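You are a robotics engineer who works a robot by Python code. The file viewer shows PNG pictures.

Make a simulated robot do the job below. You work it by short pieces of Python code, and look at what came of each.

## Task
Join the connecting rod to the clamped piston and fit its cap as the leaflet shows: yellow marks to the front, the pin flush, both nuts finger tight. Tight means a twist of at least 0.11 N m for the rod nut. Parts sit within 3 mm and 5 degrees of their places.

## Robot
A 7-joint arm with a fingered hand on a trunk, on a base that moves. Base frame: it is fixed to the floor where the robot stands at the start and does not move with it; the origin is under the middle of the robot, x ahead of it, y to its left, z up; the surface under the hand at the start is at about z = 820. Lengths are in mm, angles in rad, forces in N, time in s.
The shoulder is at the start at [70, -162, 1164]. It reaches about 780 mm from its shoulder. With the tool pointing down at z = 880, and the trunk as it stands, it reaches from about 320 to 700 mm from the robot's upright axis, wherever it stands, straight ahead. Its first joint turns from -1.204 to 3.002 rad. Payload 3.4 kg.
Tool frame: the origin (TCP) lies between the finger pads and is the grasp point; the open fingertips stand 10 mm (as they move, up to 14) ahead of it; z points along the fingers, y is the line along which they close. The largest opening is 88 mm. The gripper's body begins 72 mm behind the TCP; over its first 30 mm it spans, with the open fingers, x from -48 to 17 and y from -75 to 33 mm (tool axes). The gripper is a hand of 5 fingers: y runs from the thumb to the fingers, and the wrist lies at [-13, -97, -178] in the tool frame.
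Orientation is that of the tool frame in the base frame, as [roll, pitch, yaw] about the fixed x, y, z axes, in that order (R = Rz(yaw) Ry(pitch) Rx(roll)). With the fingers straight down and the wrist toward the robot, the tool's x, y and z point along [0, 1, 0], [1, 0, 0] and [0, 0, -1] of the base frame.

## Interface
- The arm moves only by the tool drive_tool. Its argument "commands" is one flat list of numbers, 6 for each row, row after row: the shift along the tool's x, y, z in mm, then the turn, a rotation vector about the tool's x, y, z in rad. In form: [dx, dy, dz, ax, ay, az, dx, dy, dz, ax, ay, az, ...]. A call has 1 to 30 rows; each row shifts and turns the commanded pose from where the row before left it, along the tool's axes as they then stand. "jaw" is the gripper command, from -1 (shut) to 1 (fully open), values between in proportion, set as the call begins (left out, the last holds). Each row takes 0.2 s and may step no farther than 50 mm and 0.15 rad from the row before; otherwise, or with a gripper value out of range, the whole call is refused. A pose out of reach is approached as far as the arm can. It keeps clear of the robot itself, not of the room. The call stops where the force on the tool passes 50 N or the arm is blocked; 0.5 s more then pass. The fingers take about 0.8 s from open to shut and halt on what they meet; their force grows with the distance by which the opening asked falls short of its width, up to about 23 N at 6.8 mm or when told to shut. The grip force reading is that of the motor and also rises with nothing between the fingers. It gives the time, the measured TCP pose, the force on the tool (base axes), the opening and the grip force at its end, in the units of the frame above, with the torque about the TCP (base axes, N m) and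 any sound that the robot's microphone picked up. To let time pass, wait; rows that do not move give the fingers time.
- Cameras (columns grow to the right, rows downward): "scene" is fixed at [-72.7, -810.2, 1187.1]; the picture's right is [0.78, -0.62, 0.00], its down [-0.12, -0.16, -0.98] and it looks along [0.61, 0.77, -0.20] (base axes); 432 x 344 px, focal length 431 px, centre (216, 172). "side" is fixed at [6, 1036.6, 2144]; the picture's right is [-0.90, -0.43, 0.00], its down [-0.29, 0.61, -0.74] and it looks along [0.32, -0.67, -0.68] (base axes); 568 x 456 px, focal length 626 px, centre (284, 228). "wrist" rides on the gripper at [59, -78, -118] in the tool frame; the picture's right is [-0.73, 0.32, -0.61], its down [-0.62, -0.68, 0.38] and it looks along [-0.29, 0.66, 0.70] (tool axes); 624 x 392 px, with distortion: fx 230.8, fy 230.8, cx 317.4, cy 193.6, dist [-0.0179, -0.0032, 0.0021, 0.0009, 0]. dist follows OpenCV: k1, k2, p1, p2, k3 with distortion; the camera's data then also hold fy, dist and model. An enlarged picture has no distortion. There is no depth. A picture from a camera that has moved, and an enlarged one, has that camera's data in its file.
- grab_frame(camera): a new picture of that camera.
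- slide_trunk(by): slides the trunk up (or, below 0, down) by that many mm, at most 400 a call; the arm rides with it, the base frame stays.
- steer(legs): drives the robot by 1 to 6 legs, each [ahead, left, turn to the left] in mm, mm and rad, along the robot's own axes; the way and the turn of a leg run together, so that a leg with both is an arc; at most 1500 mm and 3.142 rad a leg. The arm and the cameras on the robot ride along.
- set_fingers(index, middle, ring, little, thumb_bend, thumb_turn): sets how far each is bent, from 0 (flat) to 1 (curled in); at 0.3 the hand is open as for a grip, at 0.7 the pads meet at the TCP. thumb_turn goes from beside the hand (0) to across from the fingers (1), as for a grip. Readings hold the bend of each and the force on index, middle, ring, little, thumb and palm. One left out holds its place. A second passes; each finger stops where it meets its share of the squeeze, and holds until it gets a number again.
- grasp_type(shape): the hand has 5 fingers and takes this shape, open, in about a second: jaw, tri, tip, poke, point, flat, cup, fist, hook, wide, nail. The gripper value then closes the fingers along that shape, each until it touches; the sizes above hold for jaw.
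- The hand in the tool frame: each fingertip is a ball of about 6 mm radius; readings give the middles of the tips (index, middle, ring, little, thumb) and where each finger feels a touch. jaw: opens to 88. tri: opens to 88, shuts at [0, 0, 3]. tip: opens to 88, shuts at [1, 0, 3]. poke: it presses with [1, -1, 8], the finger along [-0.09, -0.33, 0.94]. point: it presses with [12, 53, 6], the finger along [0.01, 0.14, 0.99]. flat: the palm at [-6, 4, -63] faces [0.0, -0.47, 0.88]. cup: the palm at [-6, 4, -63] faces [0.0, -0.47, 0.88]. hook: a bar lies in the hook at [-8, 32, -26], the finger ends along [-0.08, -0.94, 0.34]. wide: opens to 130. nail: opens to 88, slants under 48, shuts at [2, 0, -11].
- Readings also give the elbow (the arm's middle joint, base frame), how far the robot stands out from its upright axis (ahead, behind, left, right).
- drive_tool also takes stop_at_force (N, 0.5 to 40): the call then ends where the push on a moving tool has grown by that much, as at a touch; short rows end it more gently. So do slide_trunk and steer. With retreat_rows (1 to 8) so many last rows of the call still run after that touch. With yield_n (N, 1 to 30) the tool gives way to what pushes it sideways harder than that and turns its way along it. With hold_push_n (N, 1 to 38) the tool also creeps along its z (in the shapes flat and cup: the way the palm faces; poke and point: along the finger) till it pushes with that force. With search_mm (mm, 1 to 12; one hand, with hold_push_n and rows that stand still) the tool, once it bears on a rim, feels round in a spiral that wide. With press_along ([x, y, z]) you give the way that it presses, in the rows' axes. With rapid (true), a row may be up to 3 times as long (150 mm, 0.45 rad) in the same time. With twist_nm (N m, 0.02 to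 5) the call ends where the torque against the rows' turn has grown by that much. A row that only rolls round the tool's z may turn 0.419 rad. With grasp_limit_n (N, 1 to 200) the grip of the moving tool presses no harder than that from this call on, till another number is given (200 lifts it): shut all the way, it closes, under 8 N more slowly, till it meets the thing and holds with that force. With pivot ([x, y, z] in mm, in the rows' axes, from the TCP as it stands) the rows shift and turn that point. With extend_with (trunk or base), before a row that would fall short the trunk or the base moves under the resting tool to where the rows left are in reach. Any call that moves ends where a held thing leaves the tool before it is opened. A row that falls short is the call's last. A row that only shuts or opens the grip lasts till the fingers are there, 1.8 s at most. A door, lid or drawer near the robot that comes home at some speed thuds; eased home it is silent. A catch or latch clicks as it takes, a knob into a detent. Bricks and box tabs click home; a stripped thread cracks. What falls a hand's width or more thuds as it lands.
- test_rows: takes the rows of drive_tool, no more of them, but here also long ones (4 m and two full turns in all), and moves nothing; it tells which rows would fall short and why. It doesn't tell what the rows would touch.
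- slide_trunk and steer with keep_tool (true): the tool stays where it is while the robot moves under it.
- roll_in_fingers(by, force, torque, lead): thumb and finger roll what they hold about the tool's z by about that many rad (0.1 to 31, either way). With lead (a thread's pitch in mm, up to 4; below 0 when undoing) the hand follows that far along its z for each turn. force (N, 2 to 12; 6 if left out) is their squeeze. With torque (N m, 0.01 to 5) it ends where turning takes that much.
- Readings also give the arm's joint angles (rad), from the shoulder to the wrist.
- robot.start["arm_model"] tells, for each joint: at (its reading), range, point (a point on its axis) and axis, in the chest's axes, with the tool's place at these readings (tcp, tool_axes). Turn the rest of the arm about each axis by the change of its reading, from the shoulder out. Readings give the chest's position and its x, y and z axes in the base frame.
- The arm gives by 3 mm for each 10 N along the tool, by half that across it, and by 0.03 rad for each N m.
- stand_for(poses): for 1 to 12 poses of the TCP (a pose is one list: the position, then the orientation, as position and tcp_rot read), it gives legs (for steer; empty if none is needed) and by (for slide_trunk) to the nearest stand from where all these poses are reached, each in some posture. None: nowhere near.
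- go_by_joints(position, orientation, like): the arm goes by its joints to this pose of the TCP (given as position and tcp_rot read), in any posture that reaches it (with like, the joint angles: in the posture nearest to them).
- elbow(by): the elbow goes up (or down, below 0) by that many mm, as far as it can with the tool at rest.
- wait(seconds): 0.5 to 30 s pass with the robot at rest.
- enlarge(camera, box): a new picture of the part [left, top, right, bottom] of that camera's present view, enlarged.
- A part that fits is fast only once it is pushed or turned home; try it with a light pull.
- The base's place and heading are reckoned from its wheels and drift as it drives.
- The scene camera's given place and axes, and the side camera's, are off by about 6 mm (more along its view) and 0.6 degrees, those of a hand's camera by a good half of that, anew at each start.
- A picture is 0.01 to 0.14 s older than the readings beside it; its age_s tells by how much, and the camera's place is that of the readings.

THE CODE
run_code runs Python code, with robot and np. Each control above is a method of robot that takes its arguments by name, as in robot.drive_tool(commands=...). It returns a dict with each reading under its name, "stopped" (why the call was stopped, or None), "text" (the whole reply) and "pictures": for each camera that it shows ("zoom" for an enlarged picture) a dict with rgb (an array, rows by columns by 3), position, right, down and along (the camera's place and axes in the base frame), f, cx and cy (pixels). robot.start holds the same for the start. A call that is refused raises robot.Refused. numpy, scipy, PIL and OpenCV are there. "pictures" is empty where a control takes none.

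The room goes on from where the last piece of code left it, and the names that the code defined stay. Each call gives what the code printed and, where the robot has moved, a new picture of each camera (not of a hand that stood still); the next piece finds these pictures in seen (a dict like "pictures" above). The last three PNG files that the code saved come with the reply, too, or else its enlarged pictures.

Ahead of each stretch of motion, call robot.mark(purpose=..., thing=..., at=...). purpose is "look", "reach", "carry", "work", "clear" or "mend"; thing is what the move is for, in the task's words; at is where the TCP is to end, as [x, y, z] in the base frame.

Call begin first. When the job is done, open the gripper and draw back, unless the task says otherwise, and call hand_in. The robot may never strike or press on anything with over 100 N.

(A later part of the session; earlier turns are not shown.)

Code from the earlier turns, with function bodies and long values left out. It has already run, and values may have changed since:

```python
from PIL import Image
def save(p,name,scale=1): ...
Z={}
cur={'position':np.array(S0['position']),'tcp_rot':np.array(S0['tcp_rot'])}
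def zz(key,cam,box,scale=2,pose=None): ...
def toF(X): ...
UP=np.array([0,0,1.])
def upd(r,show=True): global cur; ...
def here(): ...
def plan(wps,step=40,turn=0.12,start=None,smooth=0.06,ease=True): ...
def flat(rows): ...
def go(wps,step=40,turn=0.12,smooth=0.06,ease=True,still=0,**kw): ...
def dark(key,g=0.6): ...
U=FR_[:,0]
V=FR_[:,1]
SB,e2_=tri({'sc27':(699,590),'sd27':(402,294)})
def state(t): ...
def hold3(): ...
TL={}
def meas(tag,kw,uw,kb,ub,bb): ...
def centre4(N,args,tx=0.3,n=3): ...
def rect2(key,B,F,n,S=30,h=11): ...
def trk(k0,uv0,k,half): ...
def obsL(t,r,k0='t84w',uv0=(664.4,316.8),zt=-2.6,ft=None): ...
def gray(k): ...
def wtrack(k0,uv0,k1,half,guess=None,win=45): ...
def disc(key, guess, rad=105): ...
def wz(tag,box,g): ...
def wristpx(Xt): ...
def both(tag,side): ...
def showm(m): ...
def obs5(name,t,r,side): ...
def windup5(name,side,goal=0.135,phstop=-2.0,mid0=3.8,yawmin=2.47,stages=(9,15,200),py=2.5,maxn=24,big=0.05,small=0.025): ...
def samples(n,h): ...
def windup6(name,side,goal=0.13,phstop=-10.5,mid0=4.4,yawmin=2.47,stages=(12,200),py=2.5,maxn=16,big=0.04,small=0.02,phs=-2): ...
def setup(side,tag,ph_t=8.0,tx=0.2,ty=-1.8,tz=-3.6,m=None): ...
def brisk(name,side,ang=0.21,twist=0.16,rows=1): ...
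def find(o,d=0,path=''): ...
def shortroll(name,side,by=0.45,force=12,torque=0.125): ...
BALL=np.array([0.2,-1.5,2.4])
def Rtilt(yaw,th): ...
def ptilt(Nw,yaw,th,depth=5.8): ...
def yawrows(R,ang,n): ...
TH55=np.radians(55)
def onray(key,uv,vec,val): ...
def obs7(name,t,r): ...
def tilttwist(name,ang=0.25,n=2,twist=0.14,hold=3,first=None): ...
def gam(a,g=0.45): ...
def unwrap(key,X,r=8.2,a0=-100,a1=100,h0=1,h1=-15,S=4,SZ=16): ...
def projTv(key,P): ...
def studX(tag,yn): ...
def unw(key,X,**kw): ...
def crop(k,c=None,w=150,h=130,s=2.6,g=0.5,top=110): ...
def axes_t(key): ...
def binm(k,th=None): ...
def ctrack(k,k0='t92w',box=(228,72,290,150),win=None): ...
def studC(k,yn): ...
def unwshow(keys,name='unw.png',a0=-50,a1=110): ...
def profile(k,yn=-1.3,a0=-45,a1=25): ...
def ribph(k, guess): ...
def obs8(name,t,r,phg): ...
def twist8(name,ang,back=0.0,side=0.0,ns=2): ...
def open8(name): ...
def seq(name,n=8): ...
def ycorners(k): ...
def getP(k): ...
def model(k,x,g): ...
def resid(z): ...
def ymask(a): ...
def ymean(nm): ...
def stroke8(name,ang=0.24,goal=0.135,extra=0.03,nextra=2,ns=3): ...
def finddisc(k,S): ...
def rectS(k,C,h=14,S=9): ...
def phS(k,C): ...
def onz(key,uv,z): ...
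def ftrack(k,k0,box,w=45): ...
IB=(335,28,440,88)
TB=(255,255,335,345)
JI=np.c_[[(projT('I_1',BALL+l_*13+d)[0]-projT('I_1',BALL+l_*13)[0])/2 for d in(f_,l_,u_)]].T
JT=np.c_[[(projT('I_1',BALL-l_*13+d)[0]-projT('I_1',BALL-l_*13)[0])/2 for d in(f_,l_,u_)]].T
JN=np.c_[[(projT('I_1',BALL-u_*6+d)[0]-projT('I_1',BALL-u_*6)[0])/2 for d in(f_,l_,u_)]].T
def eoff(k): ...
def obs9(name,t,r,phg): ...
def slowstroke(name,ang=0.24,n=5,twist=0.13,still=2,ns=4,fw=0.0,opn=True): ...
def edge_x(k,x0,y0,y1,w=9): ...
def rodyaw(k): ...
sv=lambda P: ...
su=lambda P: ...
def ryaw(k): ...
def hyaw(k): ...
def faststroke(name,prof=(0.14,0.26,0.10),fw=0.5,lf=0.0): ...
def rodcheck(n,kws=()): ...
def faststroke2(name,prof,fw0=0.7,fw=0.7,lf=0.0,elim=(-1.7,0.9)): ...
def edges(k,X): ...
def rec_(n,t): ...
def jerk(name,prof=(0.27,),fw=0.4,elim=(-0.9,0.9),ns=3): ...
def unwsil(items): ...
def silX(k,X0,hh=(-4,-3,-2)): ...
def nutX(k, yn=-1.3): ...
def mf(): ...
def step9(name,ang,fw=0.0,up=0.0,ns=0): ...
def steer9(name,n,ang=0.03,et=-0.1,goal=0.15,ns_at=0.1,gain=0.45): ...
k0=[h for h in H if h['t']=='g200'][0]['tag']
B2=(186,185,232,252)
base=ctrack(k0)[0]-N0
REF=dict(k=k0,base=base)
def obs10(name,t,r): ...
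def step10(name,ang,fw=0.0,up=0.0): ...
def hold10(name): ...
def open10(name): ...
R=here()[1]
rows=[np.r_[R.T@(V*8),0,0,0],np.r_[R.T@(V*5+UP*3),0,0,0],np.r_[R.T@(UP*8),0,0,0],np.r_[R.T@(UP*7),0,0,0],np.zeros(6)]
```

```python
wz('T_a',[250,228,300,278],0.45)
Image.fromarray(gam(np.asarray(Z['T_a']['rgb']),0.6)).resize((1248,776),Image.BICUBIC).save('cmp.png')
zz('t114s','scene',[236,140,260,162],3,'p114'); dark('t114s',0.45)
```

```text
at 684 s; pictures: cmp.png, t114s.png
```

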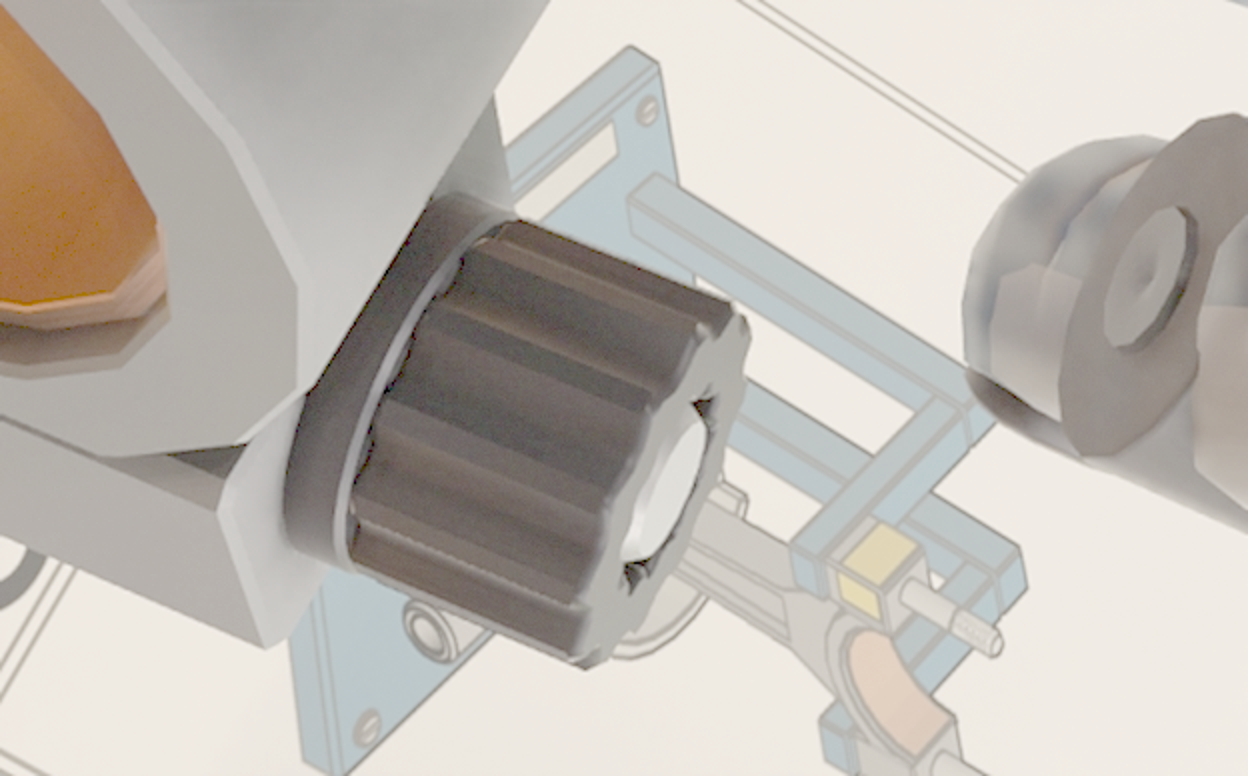

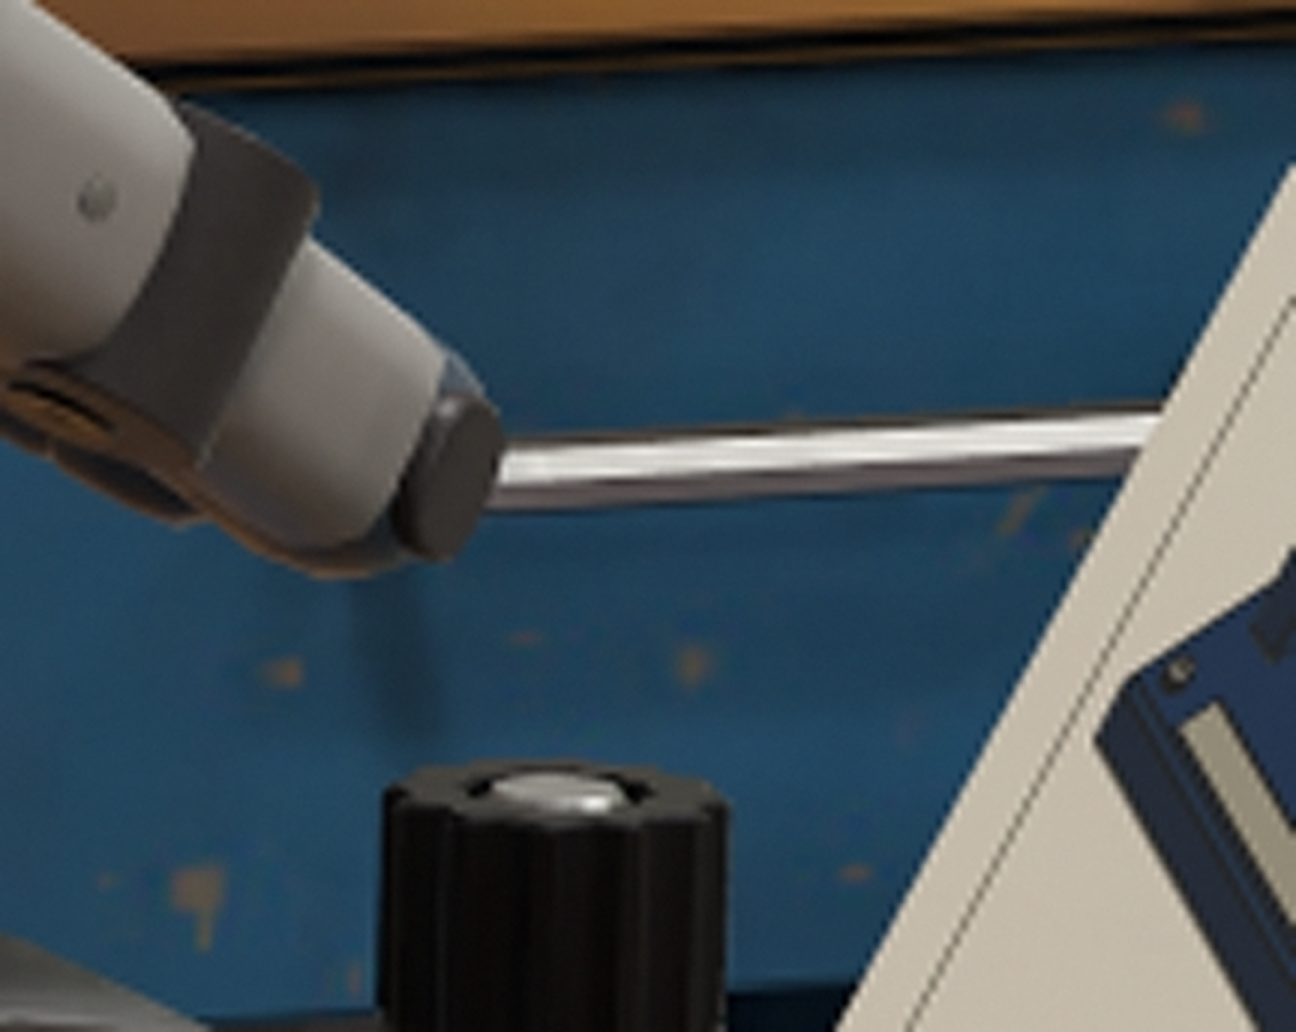

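```python
pA=np.array([566.7,-110.1,1028.9])-U*32-V*7.8-UP*4.5; RA=Rtilt(2.82,TH55)
robot.mark(purpose='mend',thing='connecting rod',at=[float(x) for x in pA])
go([(pA+UP*20+U*3,RA),(pA+UP*3,RA)],step=9,turn=0.09,still=1,jaw=-0.25)
rodcheck(115); wz('w115',[280,200,345,270],0.5)
print(cur['fingertips'][0],cur['fingertips'][4])
Image.fromarray(gam(np.asarray(Z['w115']['rgb']),0.6)).resize((1248,776),Image.BICUBIC).save('cmp.png')
```

```text
{'stopped': None, 'clock': 685.7, 'position': [532.3, -106.7, 1029.2], 'tcp_rot': [-3.136, 0.957, 2.818], 'force': [0.8, 0.1, 0.0], 'wrist_torque': [-0.03, -0.01, 0.0], 'gripper_width': 30.7, 'finger_force': 0.1}
err [-1.6  1.   1.8] [-2.  4. -7.] q [2.025, 0.4, -2.162, 2.178, 0.389, -0.981, 0.773]
rod yaw -0.90 front dv -2.9 | back stud [ 37.  -13.9] ph 0.1 (1.0) rel 1.0 []
[-0.5, 21.9, 3.2] [-0.4, -22.7, 3.2]
at 686 s; pictures: scene, wrist, side, b115s.png, b115d.png, cmp.png
```

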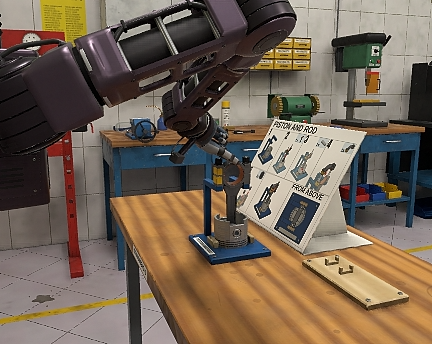

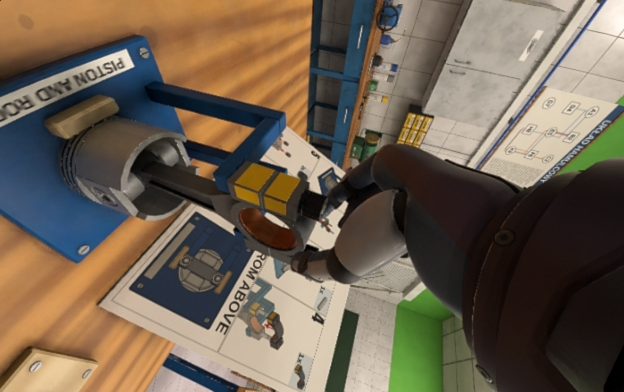

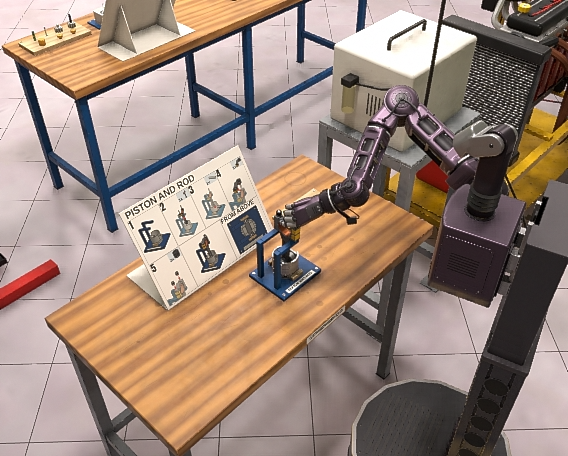

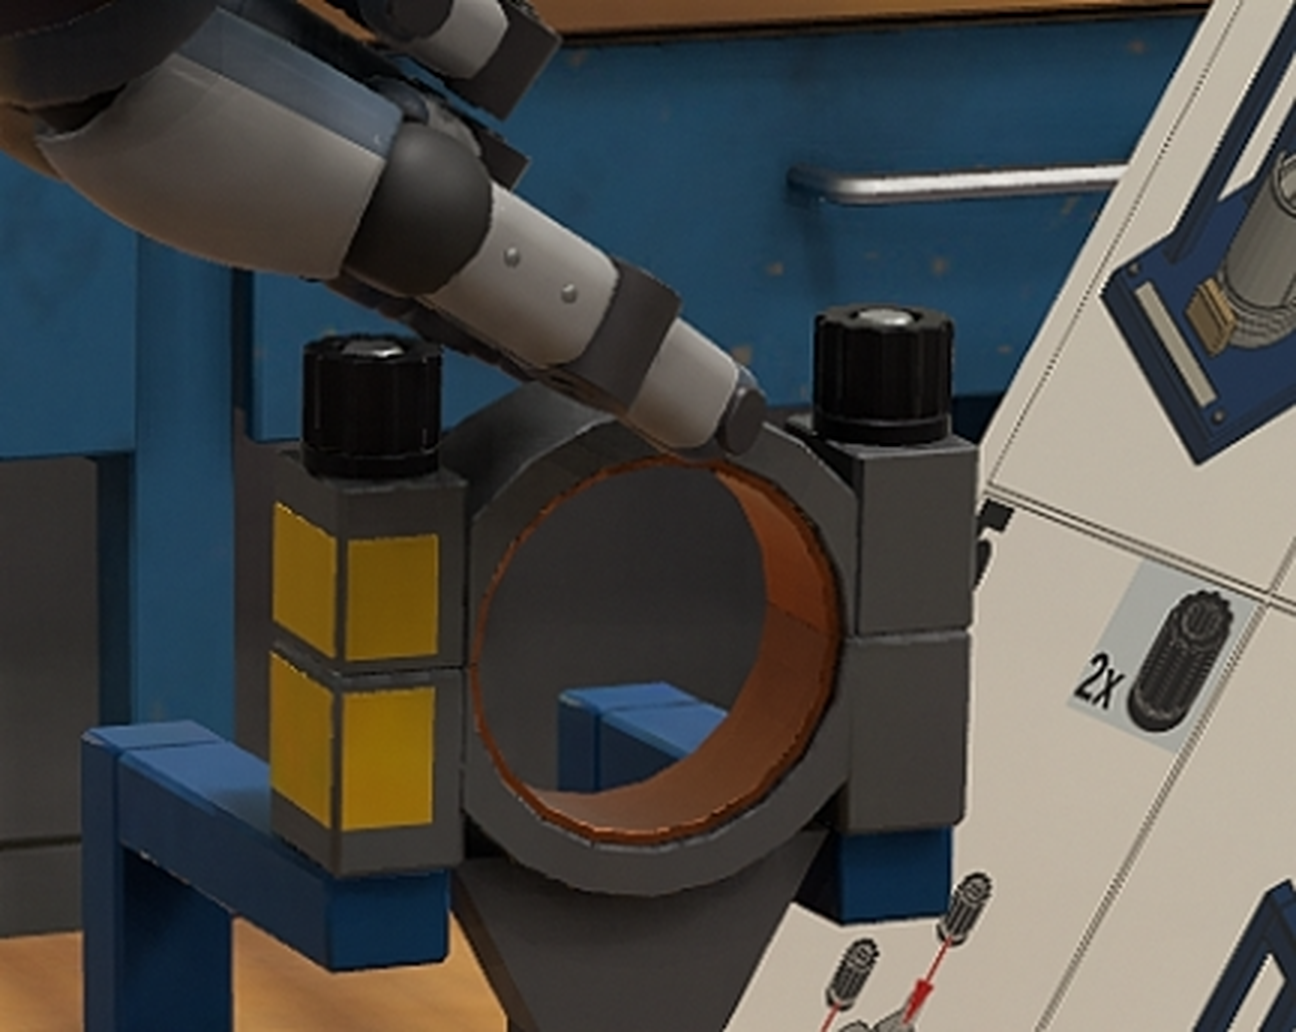

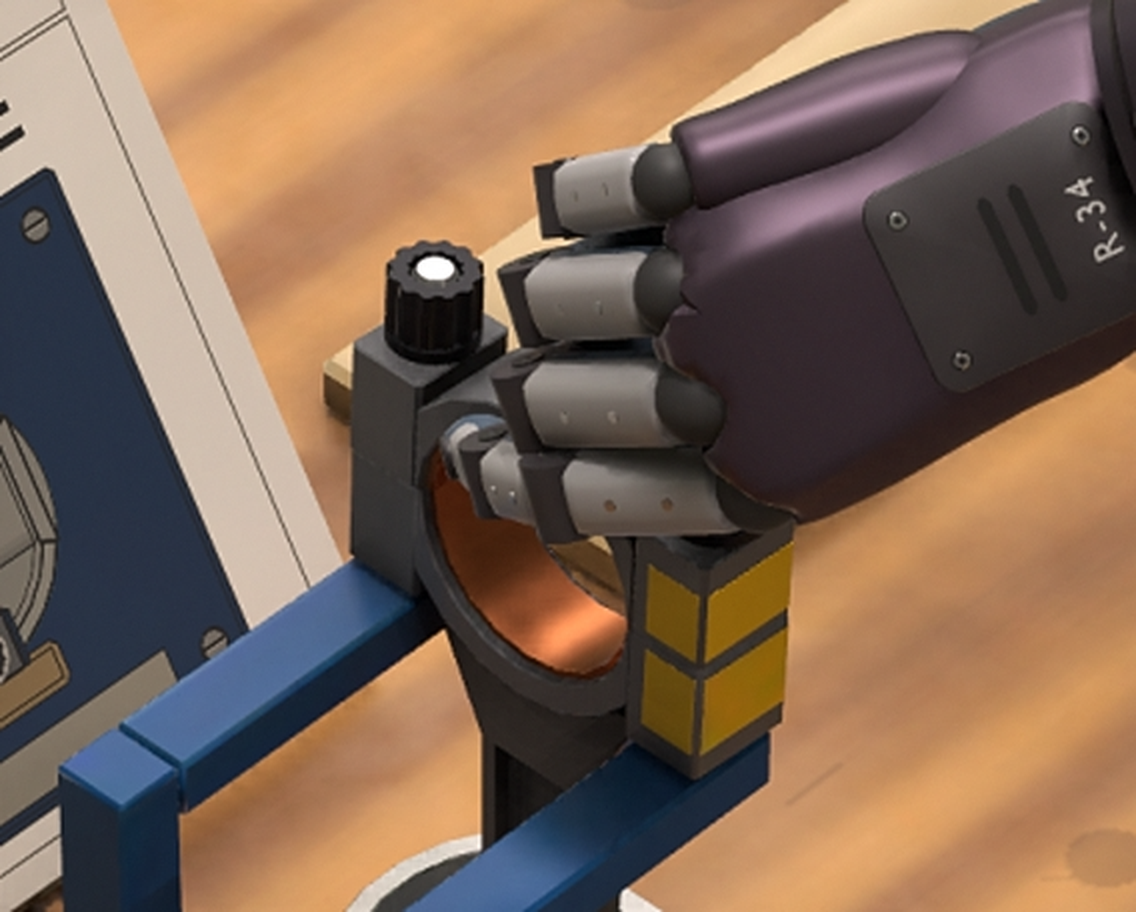

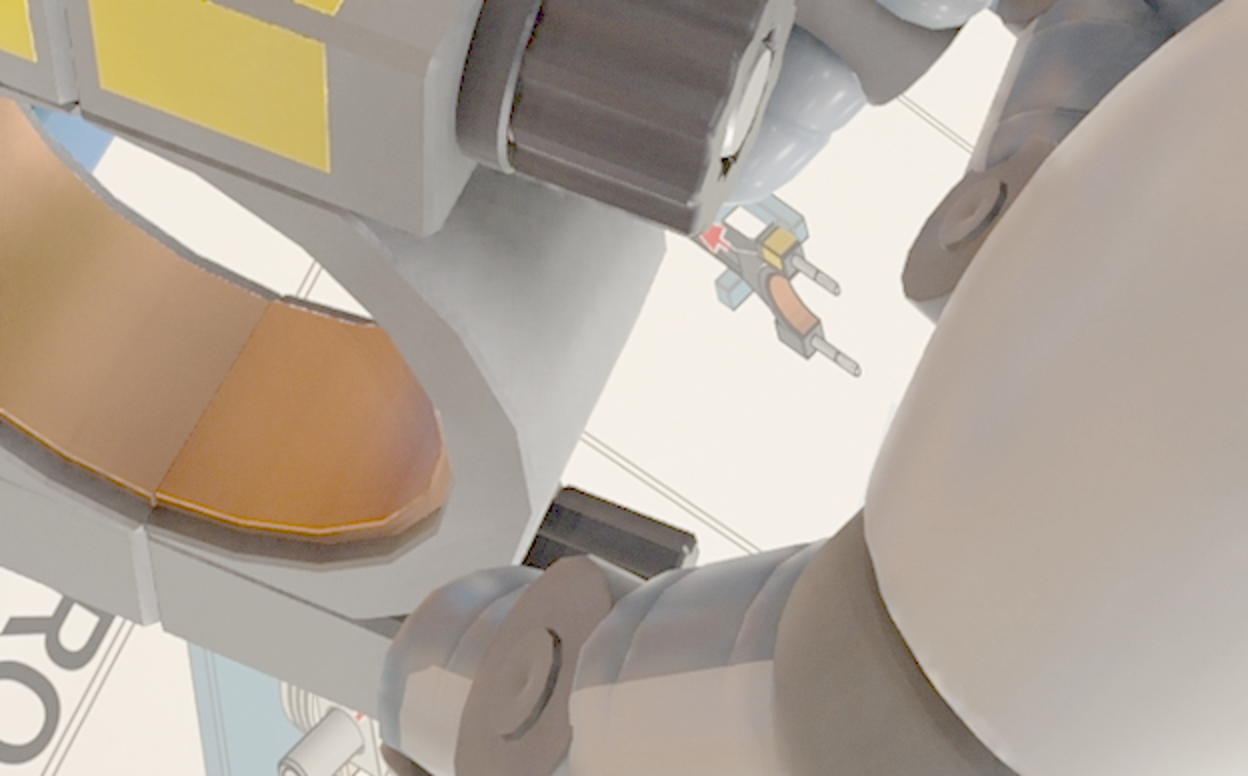

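```python
R=here()[1]
upd(robot.drive_tool(commands=flat(np.array([np.r_[R.T@(-UP*2.8+U*1.0),0,0,0]]+[np.zeros(6)]*3)),jaw=-1,grasp_limit_n=7)); state('pinch')
f=cur['finger forces']; tp=cur['fingertips']
zz('b116d','side',[262,195,312,250],2,'p115'); Bq=finddisc('b116d',SB); print(toF(Bq) if Bq is not None else None)
if tp[0][1]-tp[4][1]>24 and min(f[0],f[4])>2:
    dv=-5.3-(toF(Bq)[1]+0.4) if Bq is not None else 8.2
    print('dv',dv)
    upd(robot.drive_tool(commands=flat(np.array([np.r_[R.T@(V*dv*w),0,0,0] for w in(0.2,0.3,0.3,0.2)]+[np.zeros(6)])),stop_at_force=8)); state('moved')
rodcheck(117)
```

```text
{'stopped': None, 'clock': 687.0, 'position': [529.4, -104.6, 1032.8], 'tcp_rot': [3.134, 0.966, 2.815], 'force': [-3.2, 3.0, 11.1], 'wrist_torque': [0.02, 0.09, 0.02], 'gripper_width': 0.0, 'finger_force': 5.0}
pinch clk 687.0 stop None Tz 0.02 Ft [-2.9  0.8 -6.8] yaw 2.815 ff 1.1 0.7 tips [1.3, 7.3, 3.6] [-0.5, -9.1, 2.9] touch [1.3, 10.2, 9.7] [2.6, -11.2, 10.6]
[  37.688  -12.393 1032.5  ]
rod yaw -0.16 front dv 1.5 | back stud [37.4 -4.9] ph 1.6 (1.4) rel 1.8 []
at 688 s; pictures: scene, wrist, side, b116d.png, b117s.png, b117d.png
```

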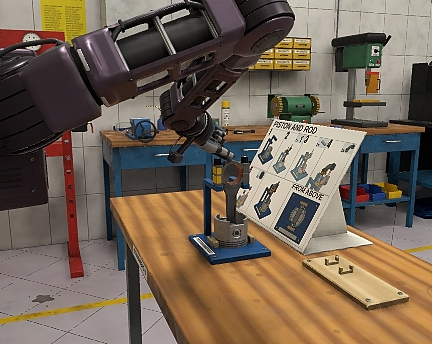

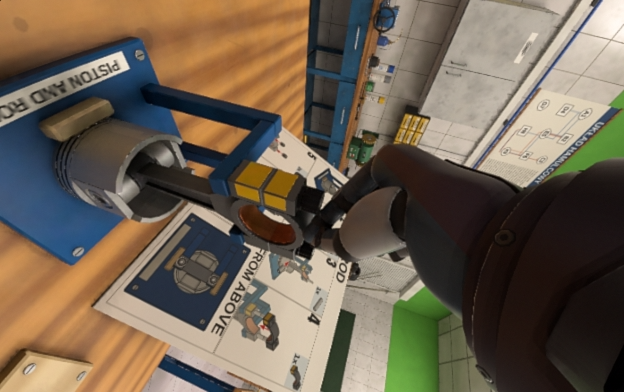

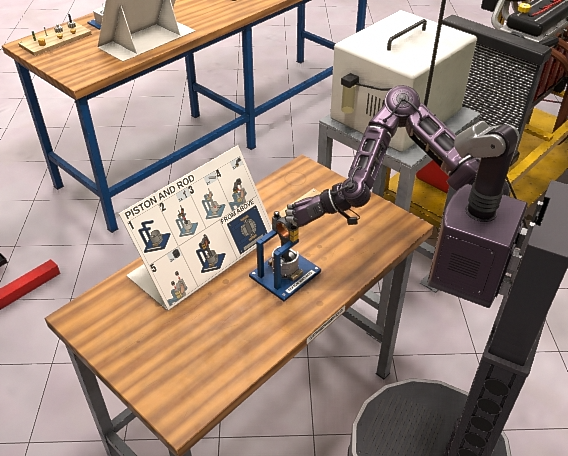

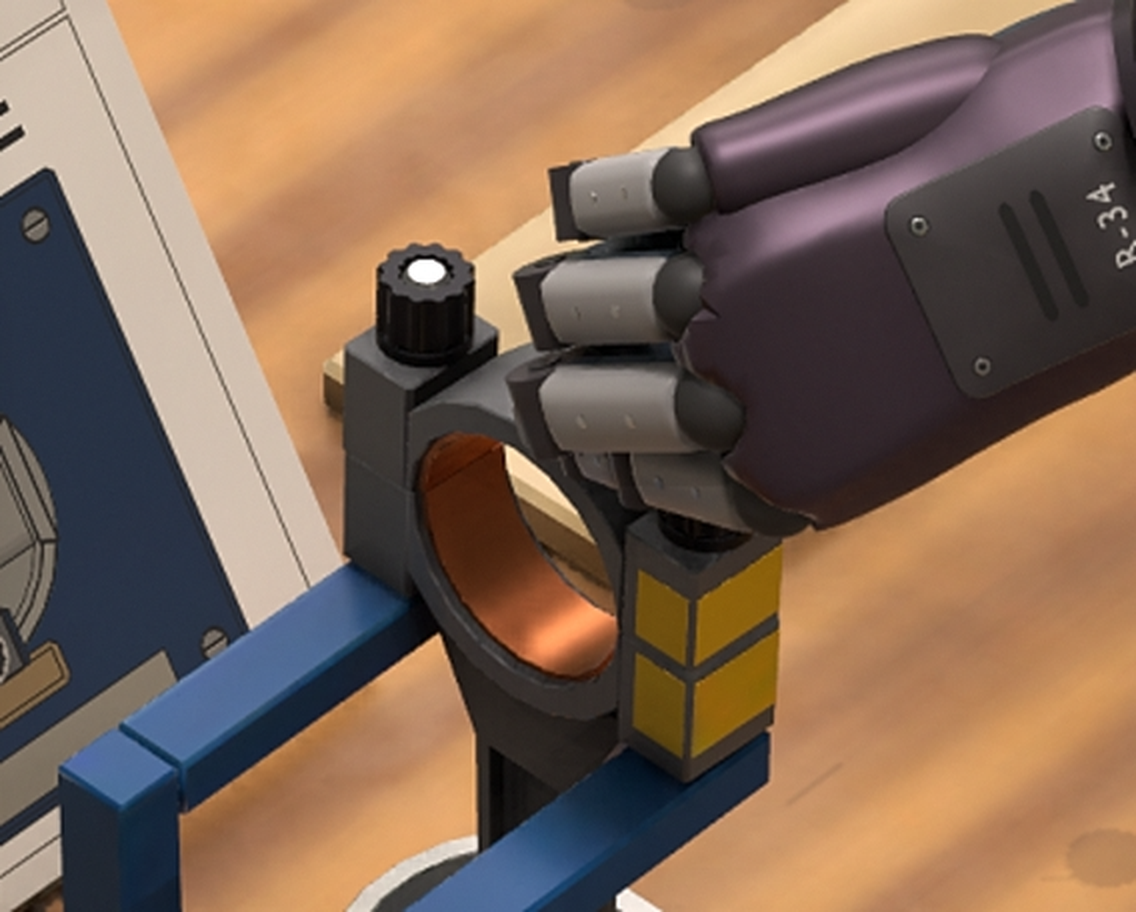

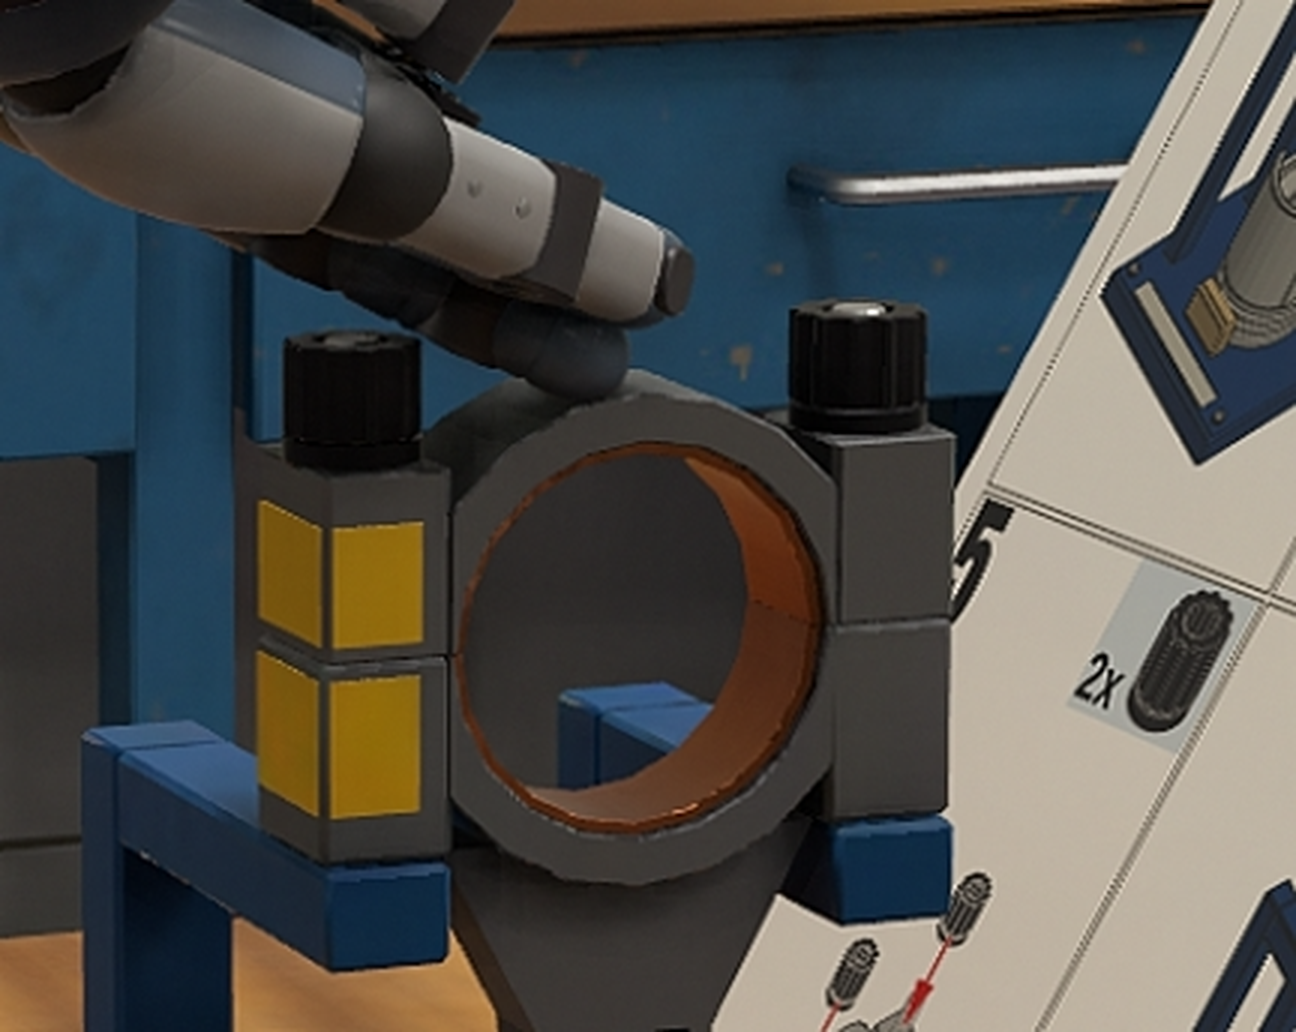

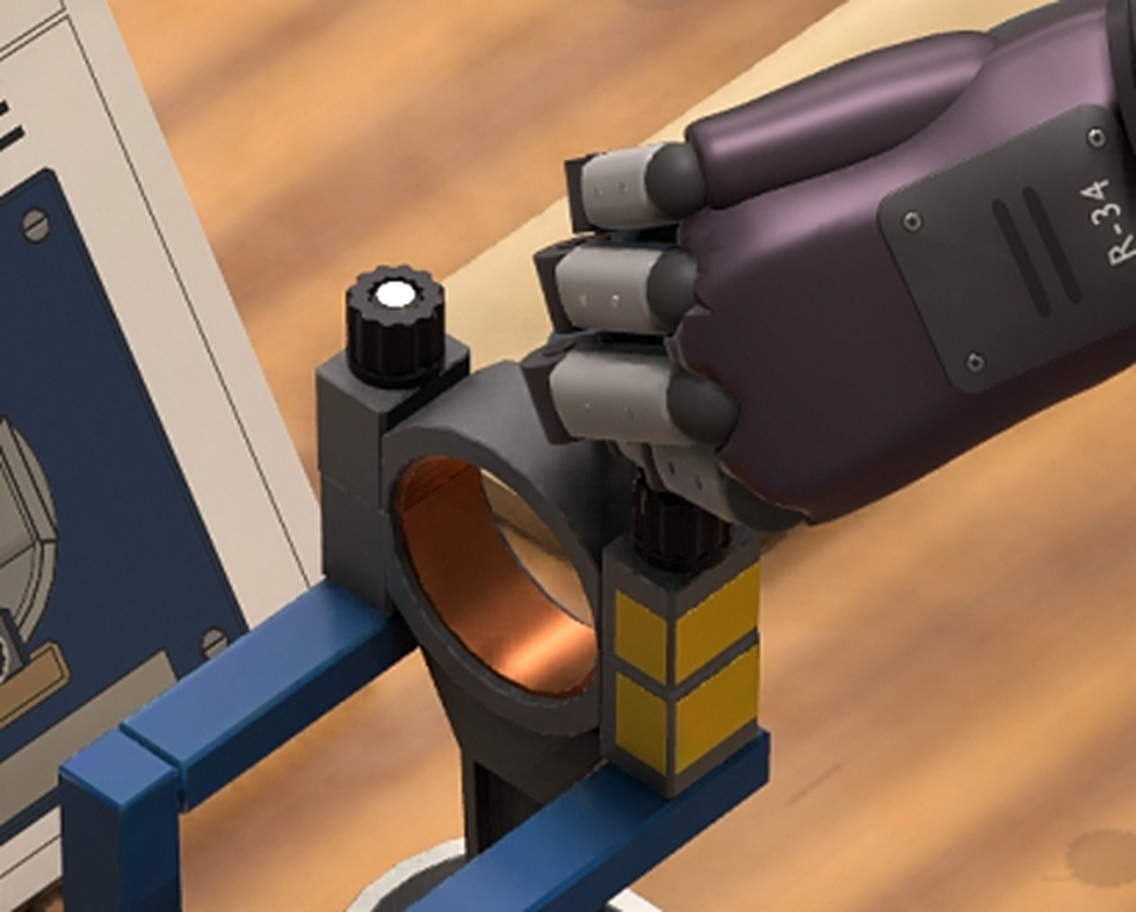

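```python
print(here())
print(cur.keys() if isinstance(cur,dict) else cur)
```

```text
(array([ 529.4, -104.6, 1032.8]), array([[-0.539,  0.315,  0.782],
       [ 0.182,  0.949, -0.257],
       [-0.823,  0.004, -0.569]]))
dict_keys(['stopped', 'text', 'clock', 'position', 'tcp_rot', 'force', 'mean force', 'wrist_torque', 'gripper_width', 'finger_force', 'shape', 'bend', 'finger forces', 'fingertips', 'touch', 'joint angles', 'elbow', "joints allow a turn about the tool's z of", 'trunk travel left (down, up)', 'robot x, y, heading', 'stands out', 'chest position', 'chest axes'])
at 688 s; pictures: none, as the robot has not moved
```

```python
p,R=here()
print(cur['mean force'],cur['force'],cur['fingertips'],cur['finger forces'],cur['trunk travel left (down, up)'],cur['joint angles'])
end=p+np.array([0,0,110.])-U*90
robot.mark(purpose='clear',thing='connecting rod',at=[float(x) for x in end])
d=R.T@np.array([0,0,1.])
rows=[np.r_[d*s,0,0,0] for s in (6,10,14,14)]
r=upd(robot.drive_tool(commands=flat(np.array(rows))))
print(cur['fingertips'],cur['finger forces'])
```

```text
[-3.47, 1.99, 6.21] [-3.2, 3.0, 11.1] [[1.3, 7.3, 3.6], [-7.0, -2.7, -39.3], [-21.2, -6.7, -47.4], [-31.1, -7.5, -51.6], [-0.5, -9.1, 2.9]] [1.1, 0.0, 0.0, 0.0, 0.7, 0.0] [-647.0, 293.0] [2.021, 0.4, -2.157, 2.182, 0.377, -0.983, 0.775]
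{'stopped': None, 'clock': 689.5, 'position': [534.4, -106.2, 1068.9], 'tcp_rot': [-3.14, 0.959, 2.816], 'force': [-0.5, -0.7, 0.2], 'wrist_torque': [-0.01, 0.01, 0.03], 'gripper_width': 0.0, 'finger_force': 6.7}
[[3.2, -0.3, 2.7], [-7.0, -2.7, -39.3], [-21.2, -6.7, -47.4], [-31.1, -7.5, -51.6], [-5.1, -1.7, 1.8]] [0.1, 0.0, 0.0, 0.0, 0.0, 0.0]
at 690 s; pictures: scene, wrist, side
```

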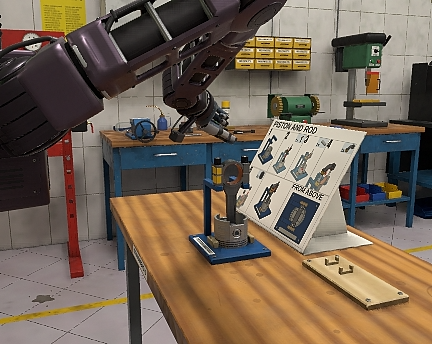

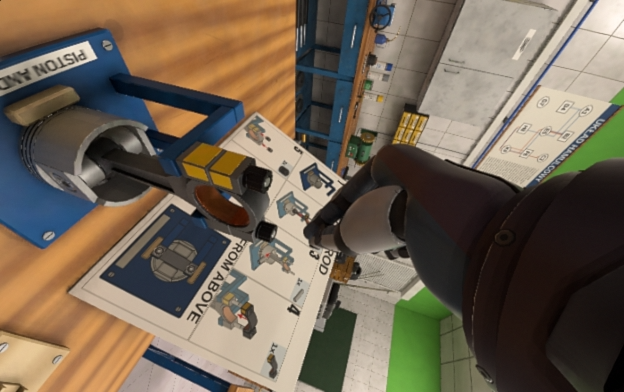

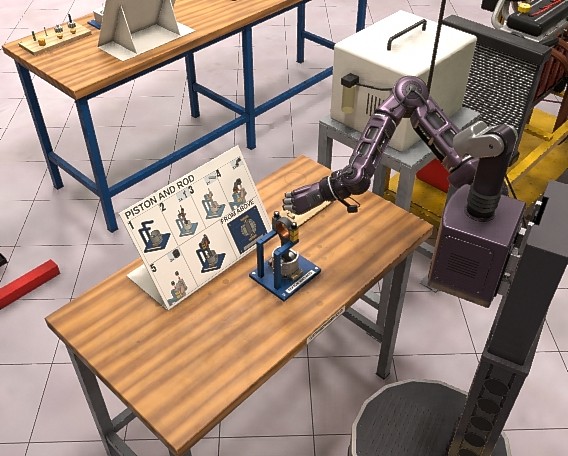

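```python
rodcheck(118)
zz('pin','scene',[222,215,258,245],3,'p118')
p,R=here()
end=p+np.array([0,0,70.])-U*80
rows,path=plan([(end,R)],40,0.12,smooth=0.06,ease=True)
print(robot.test_rows(commands=flat(rows))['text'])
```

```text
rod yaw -0.18 front dv 1.6 | back stud [37.4 -4.8] ph 1.6 (1.4) rel 1.8 | front stud [-26.7  -4.7] ph 23.4 (1.6) rel 23.6 []
every row is in reach
fingertips at the last pose, as now bent (base frame): [[459.0, -84.0, 1137.0], [430.0, -77.0, 1168.0], [431.0, -81.0, 1184.0], [433.0, -82.0, 1195.0], [462.0, -86.0, 1142.0]]
at 694 s; pictures: scene, wrist, side, b118s.png, b118d.png, pin.png
```

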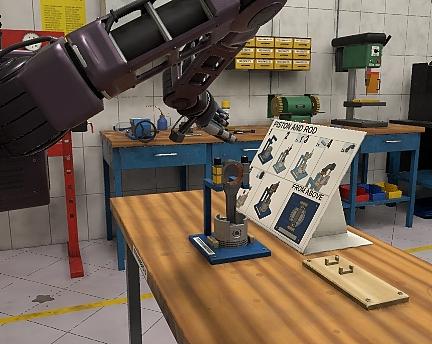

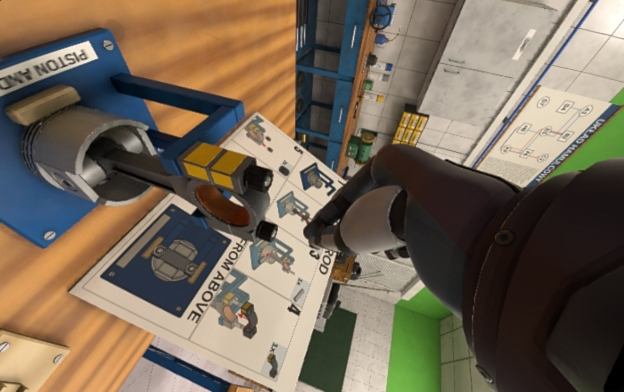

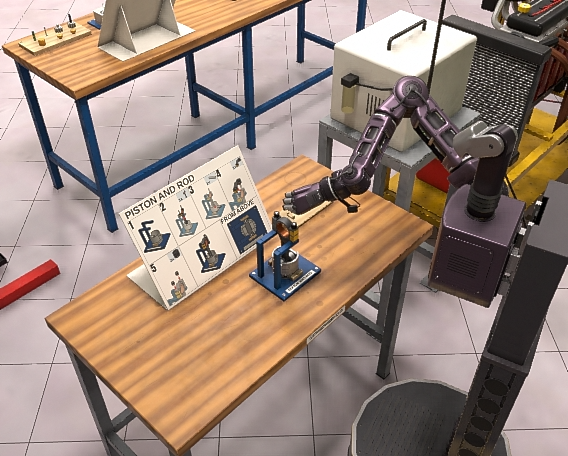

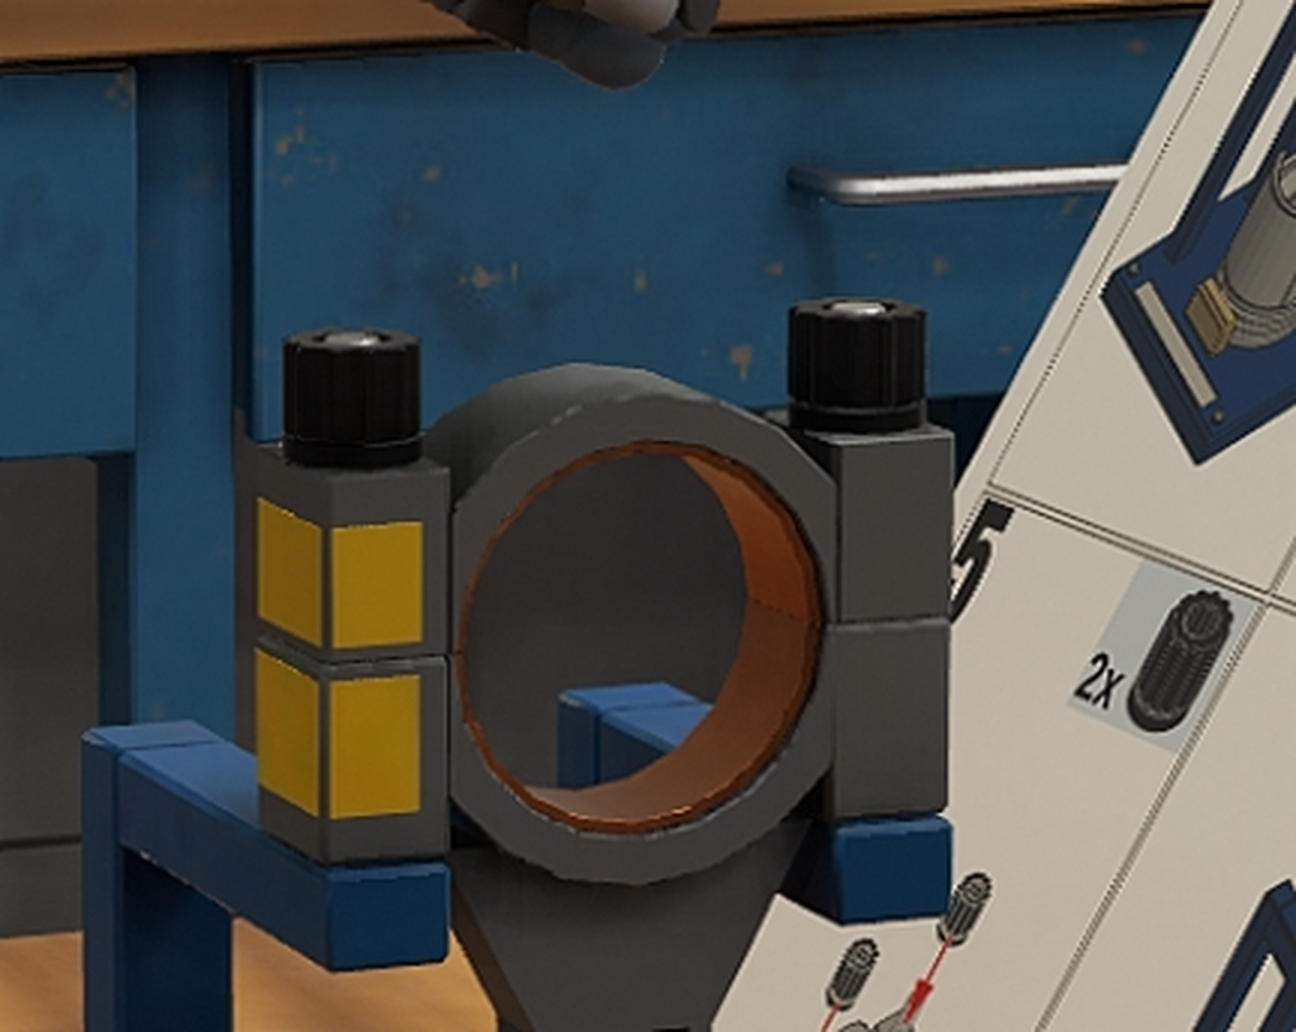

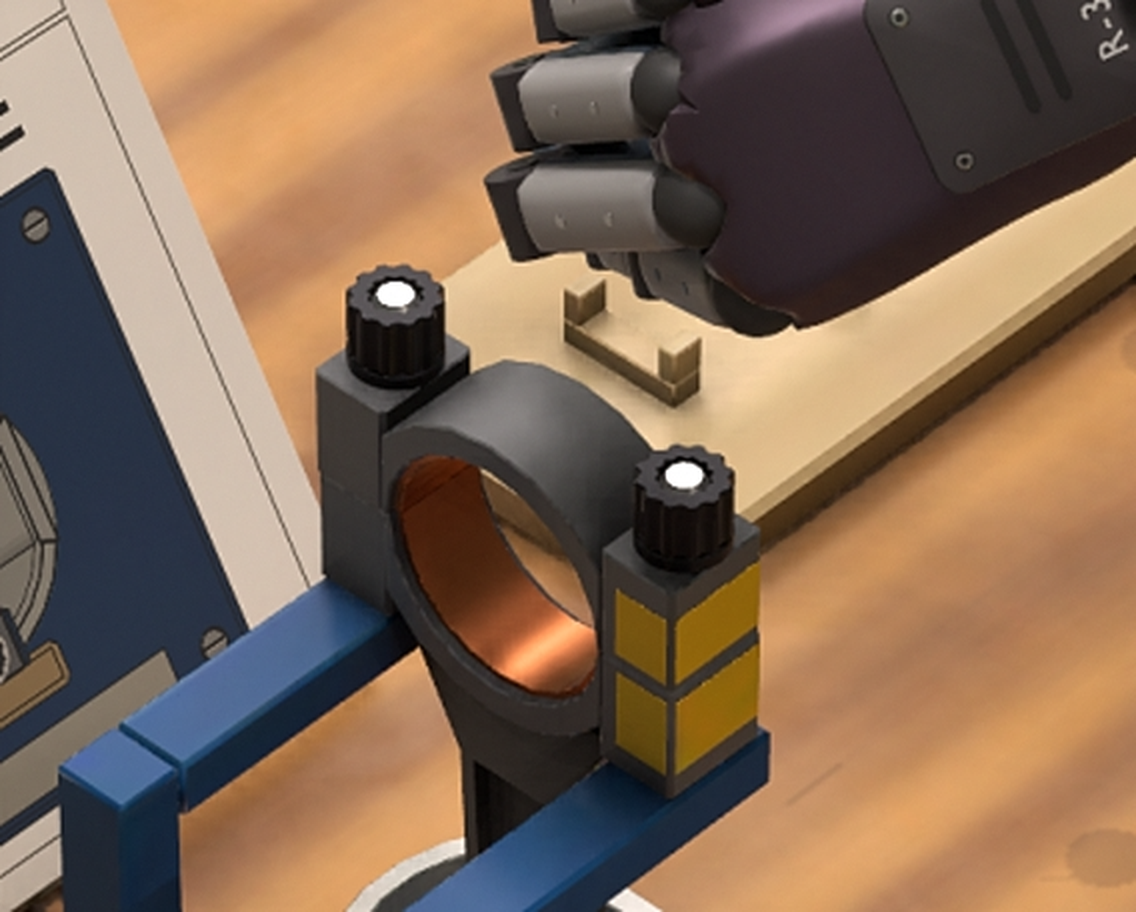

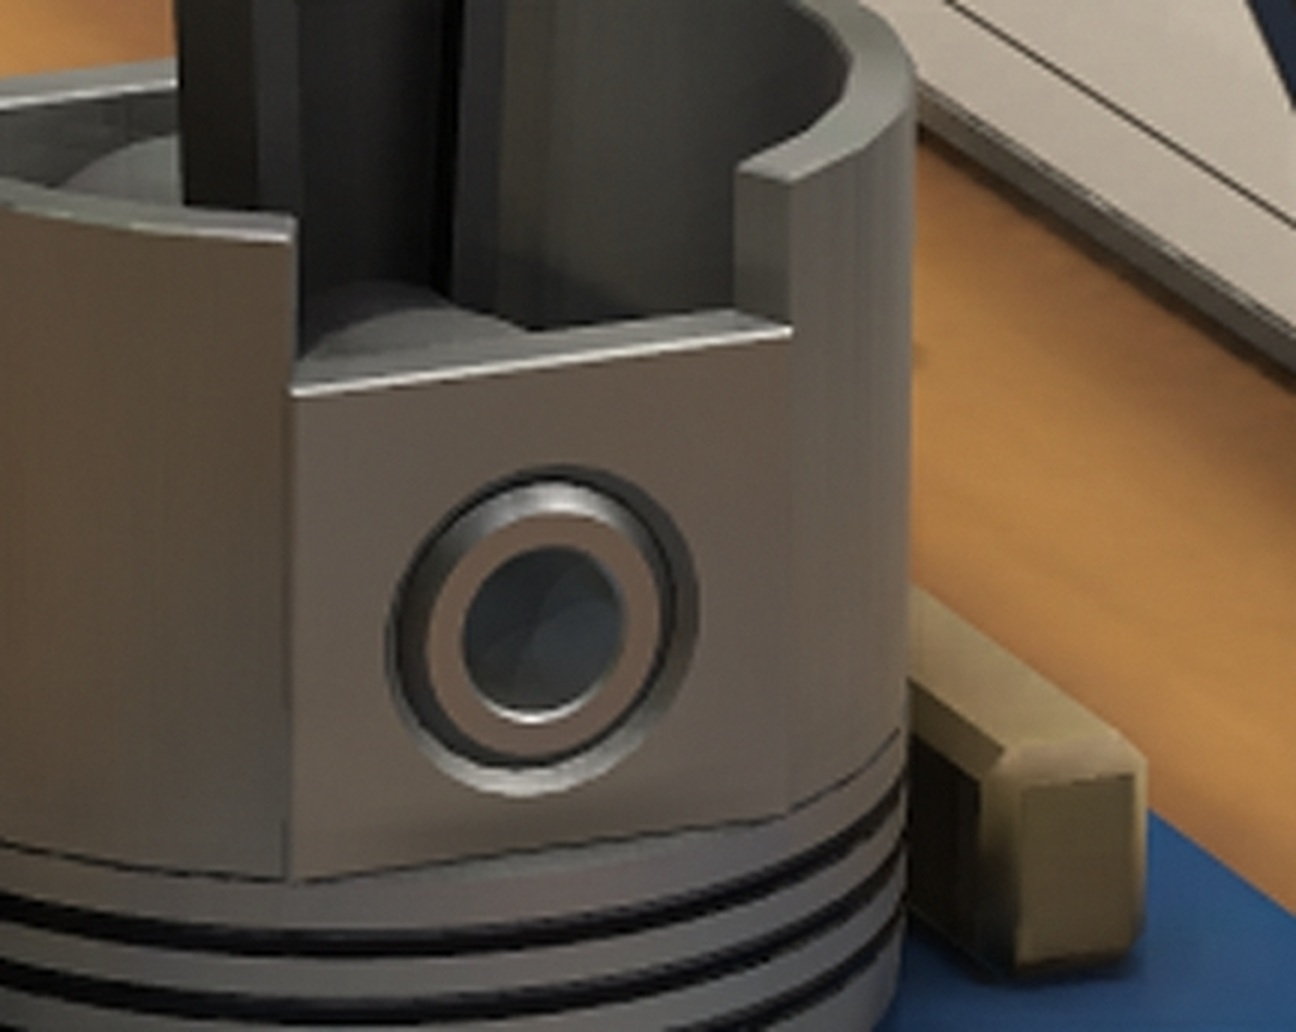

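```python
p,R=here()
end=p+np.array([0,0,70.])-U*80
robot.mark(purpose='clear',thing='connecting rod',at=[float(x) for x in end])
r=go([(p+np.array([0,0,28.])-U*12,R),(end,R)],step=35,jaw=1,grasp_limit_n=200)
print(cur['fingertips'],cur['finger forces'])
rodcheck(119)
zz('all','scene',[170,100,420,320],2,'p119')
```

```text
{'stopped': None, 'clock': 696.6, 'position': [458.9, -85.7, 1139.5], 'tcp_rot': [-3.14, 0.959, 2.816], 'force': [0.4, 0.5, 0.2], 'wrist_torque': [-0.01, -0.02, 0.02], 'gripper_width': 82.4, 'finger_force': 0.0}
err [ 0.6 -4.1  0.6] [0. 0. 0.] q [2.4, 0.374, -1.995, 2.349, 0.836, -1.016, 0.756]
[[-0.4, 49.1, 2.2], [-7.1, -2.7, -39.5], [-21.2, -6.7, -47.4], [-31.1, -7.5, -51.6], [0.0, -50.4, 1.1]] [0.0, 0.1, 0.0, 0.1, 0.0, 0.0]
rod yaw -0.20 front dv 1.7 | back stud [37.4 -4.8] ph 1.6 (1.4) rel 1.8 | front stud [-26.7  -4.7] ph 23.8 (1.7) rel 23.9 []
at 697 s; pictures: scene, wrist, side, b119s.png, b119d.png, all.png
```

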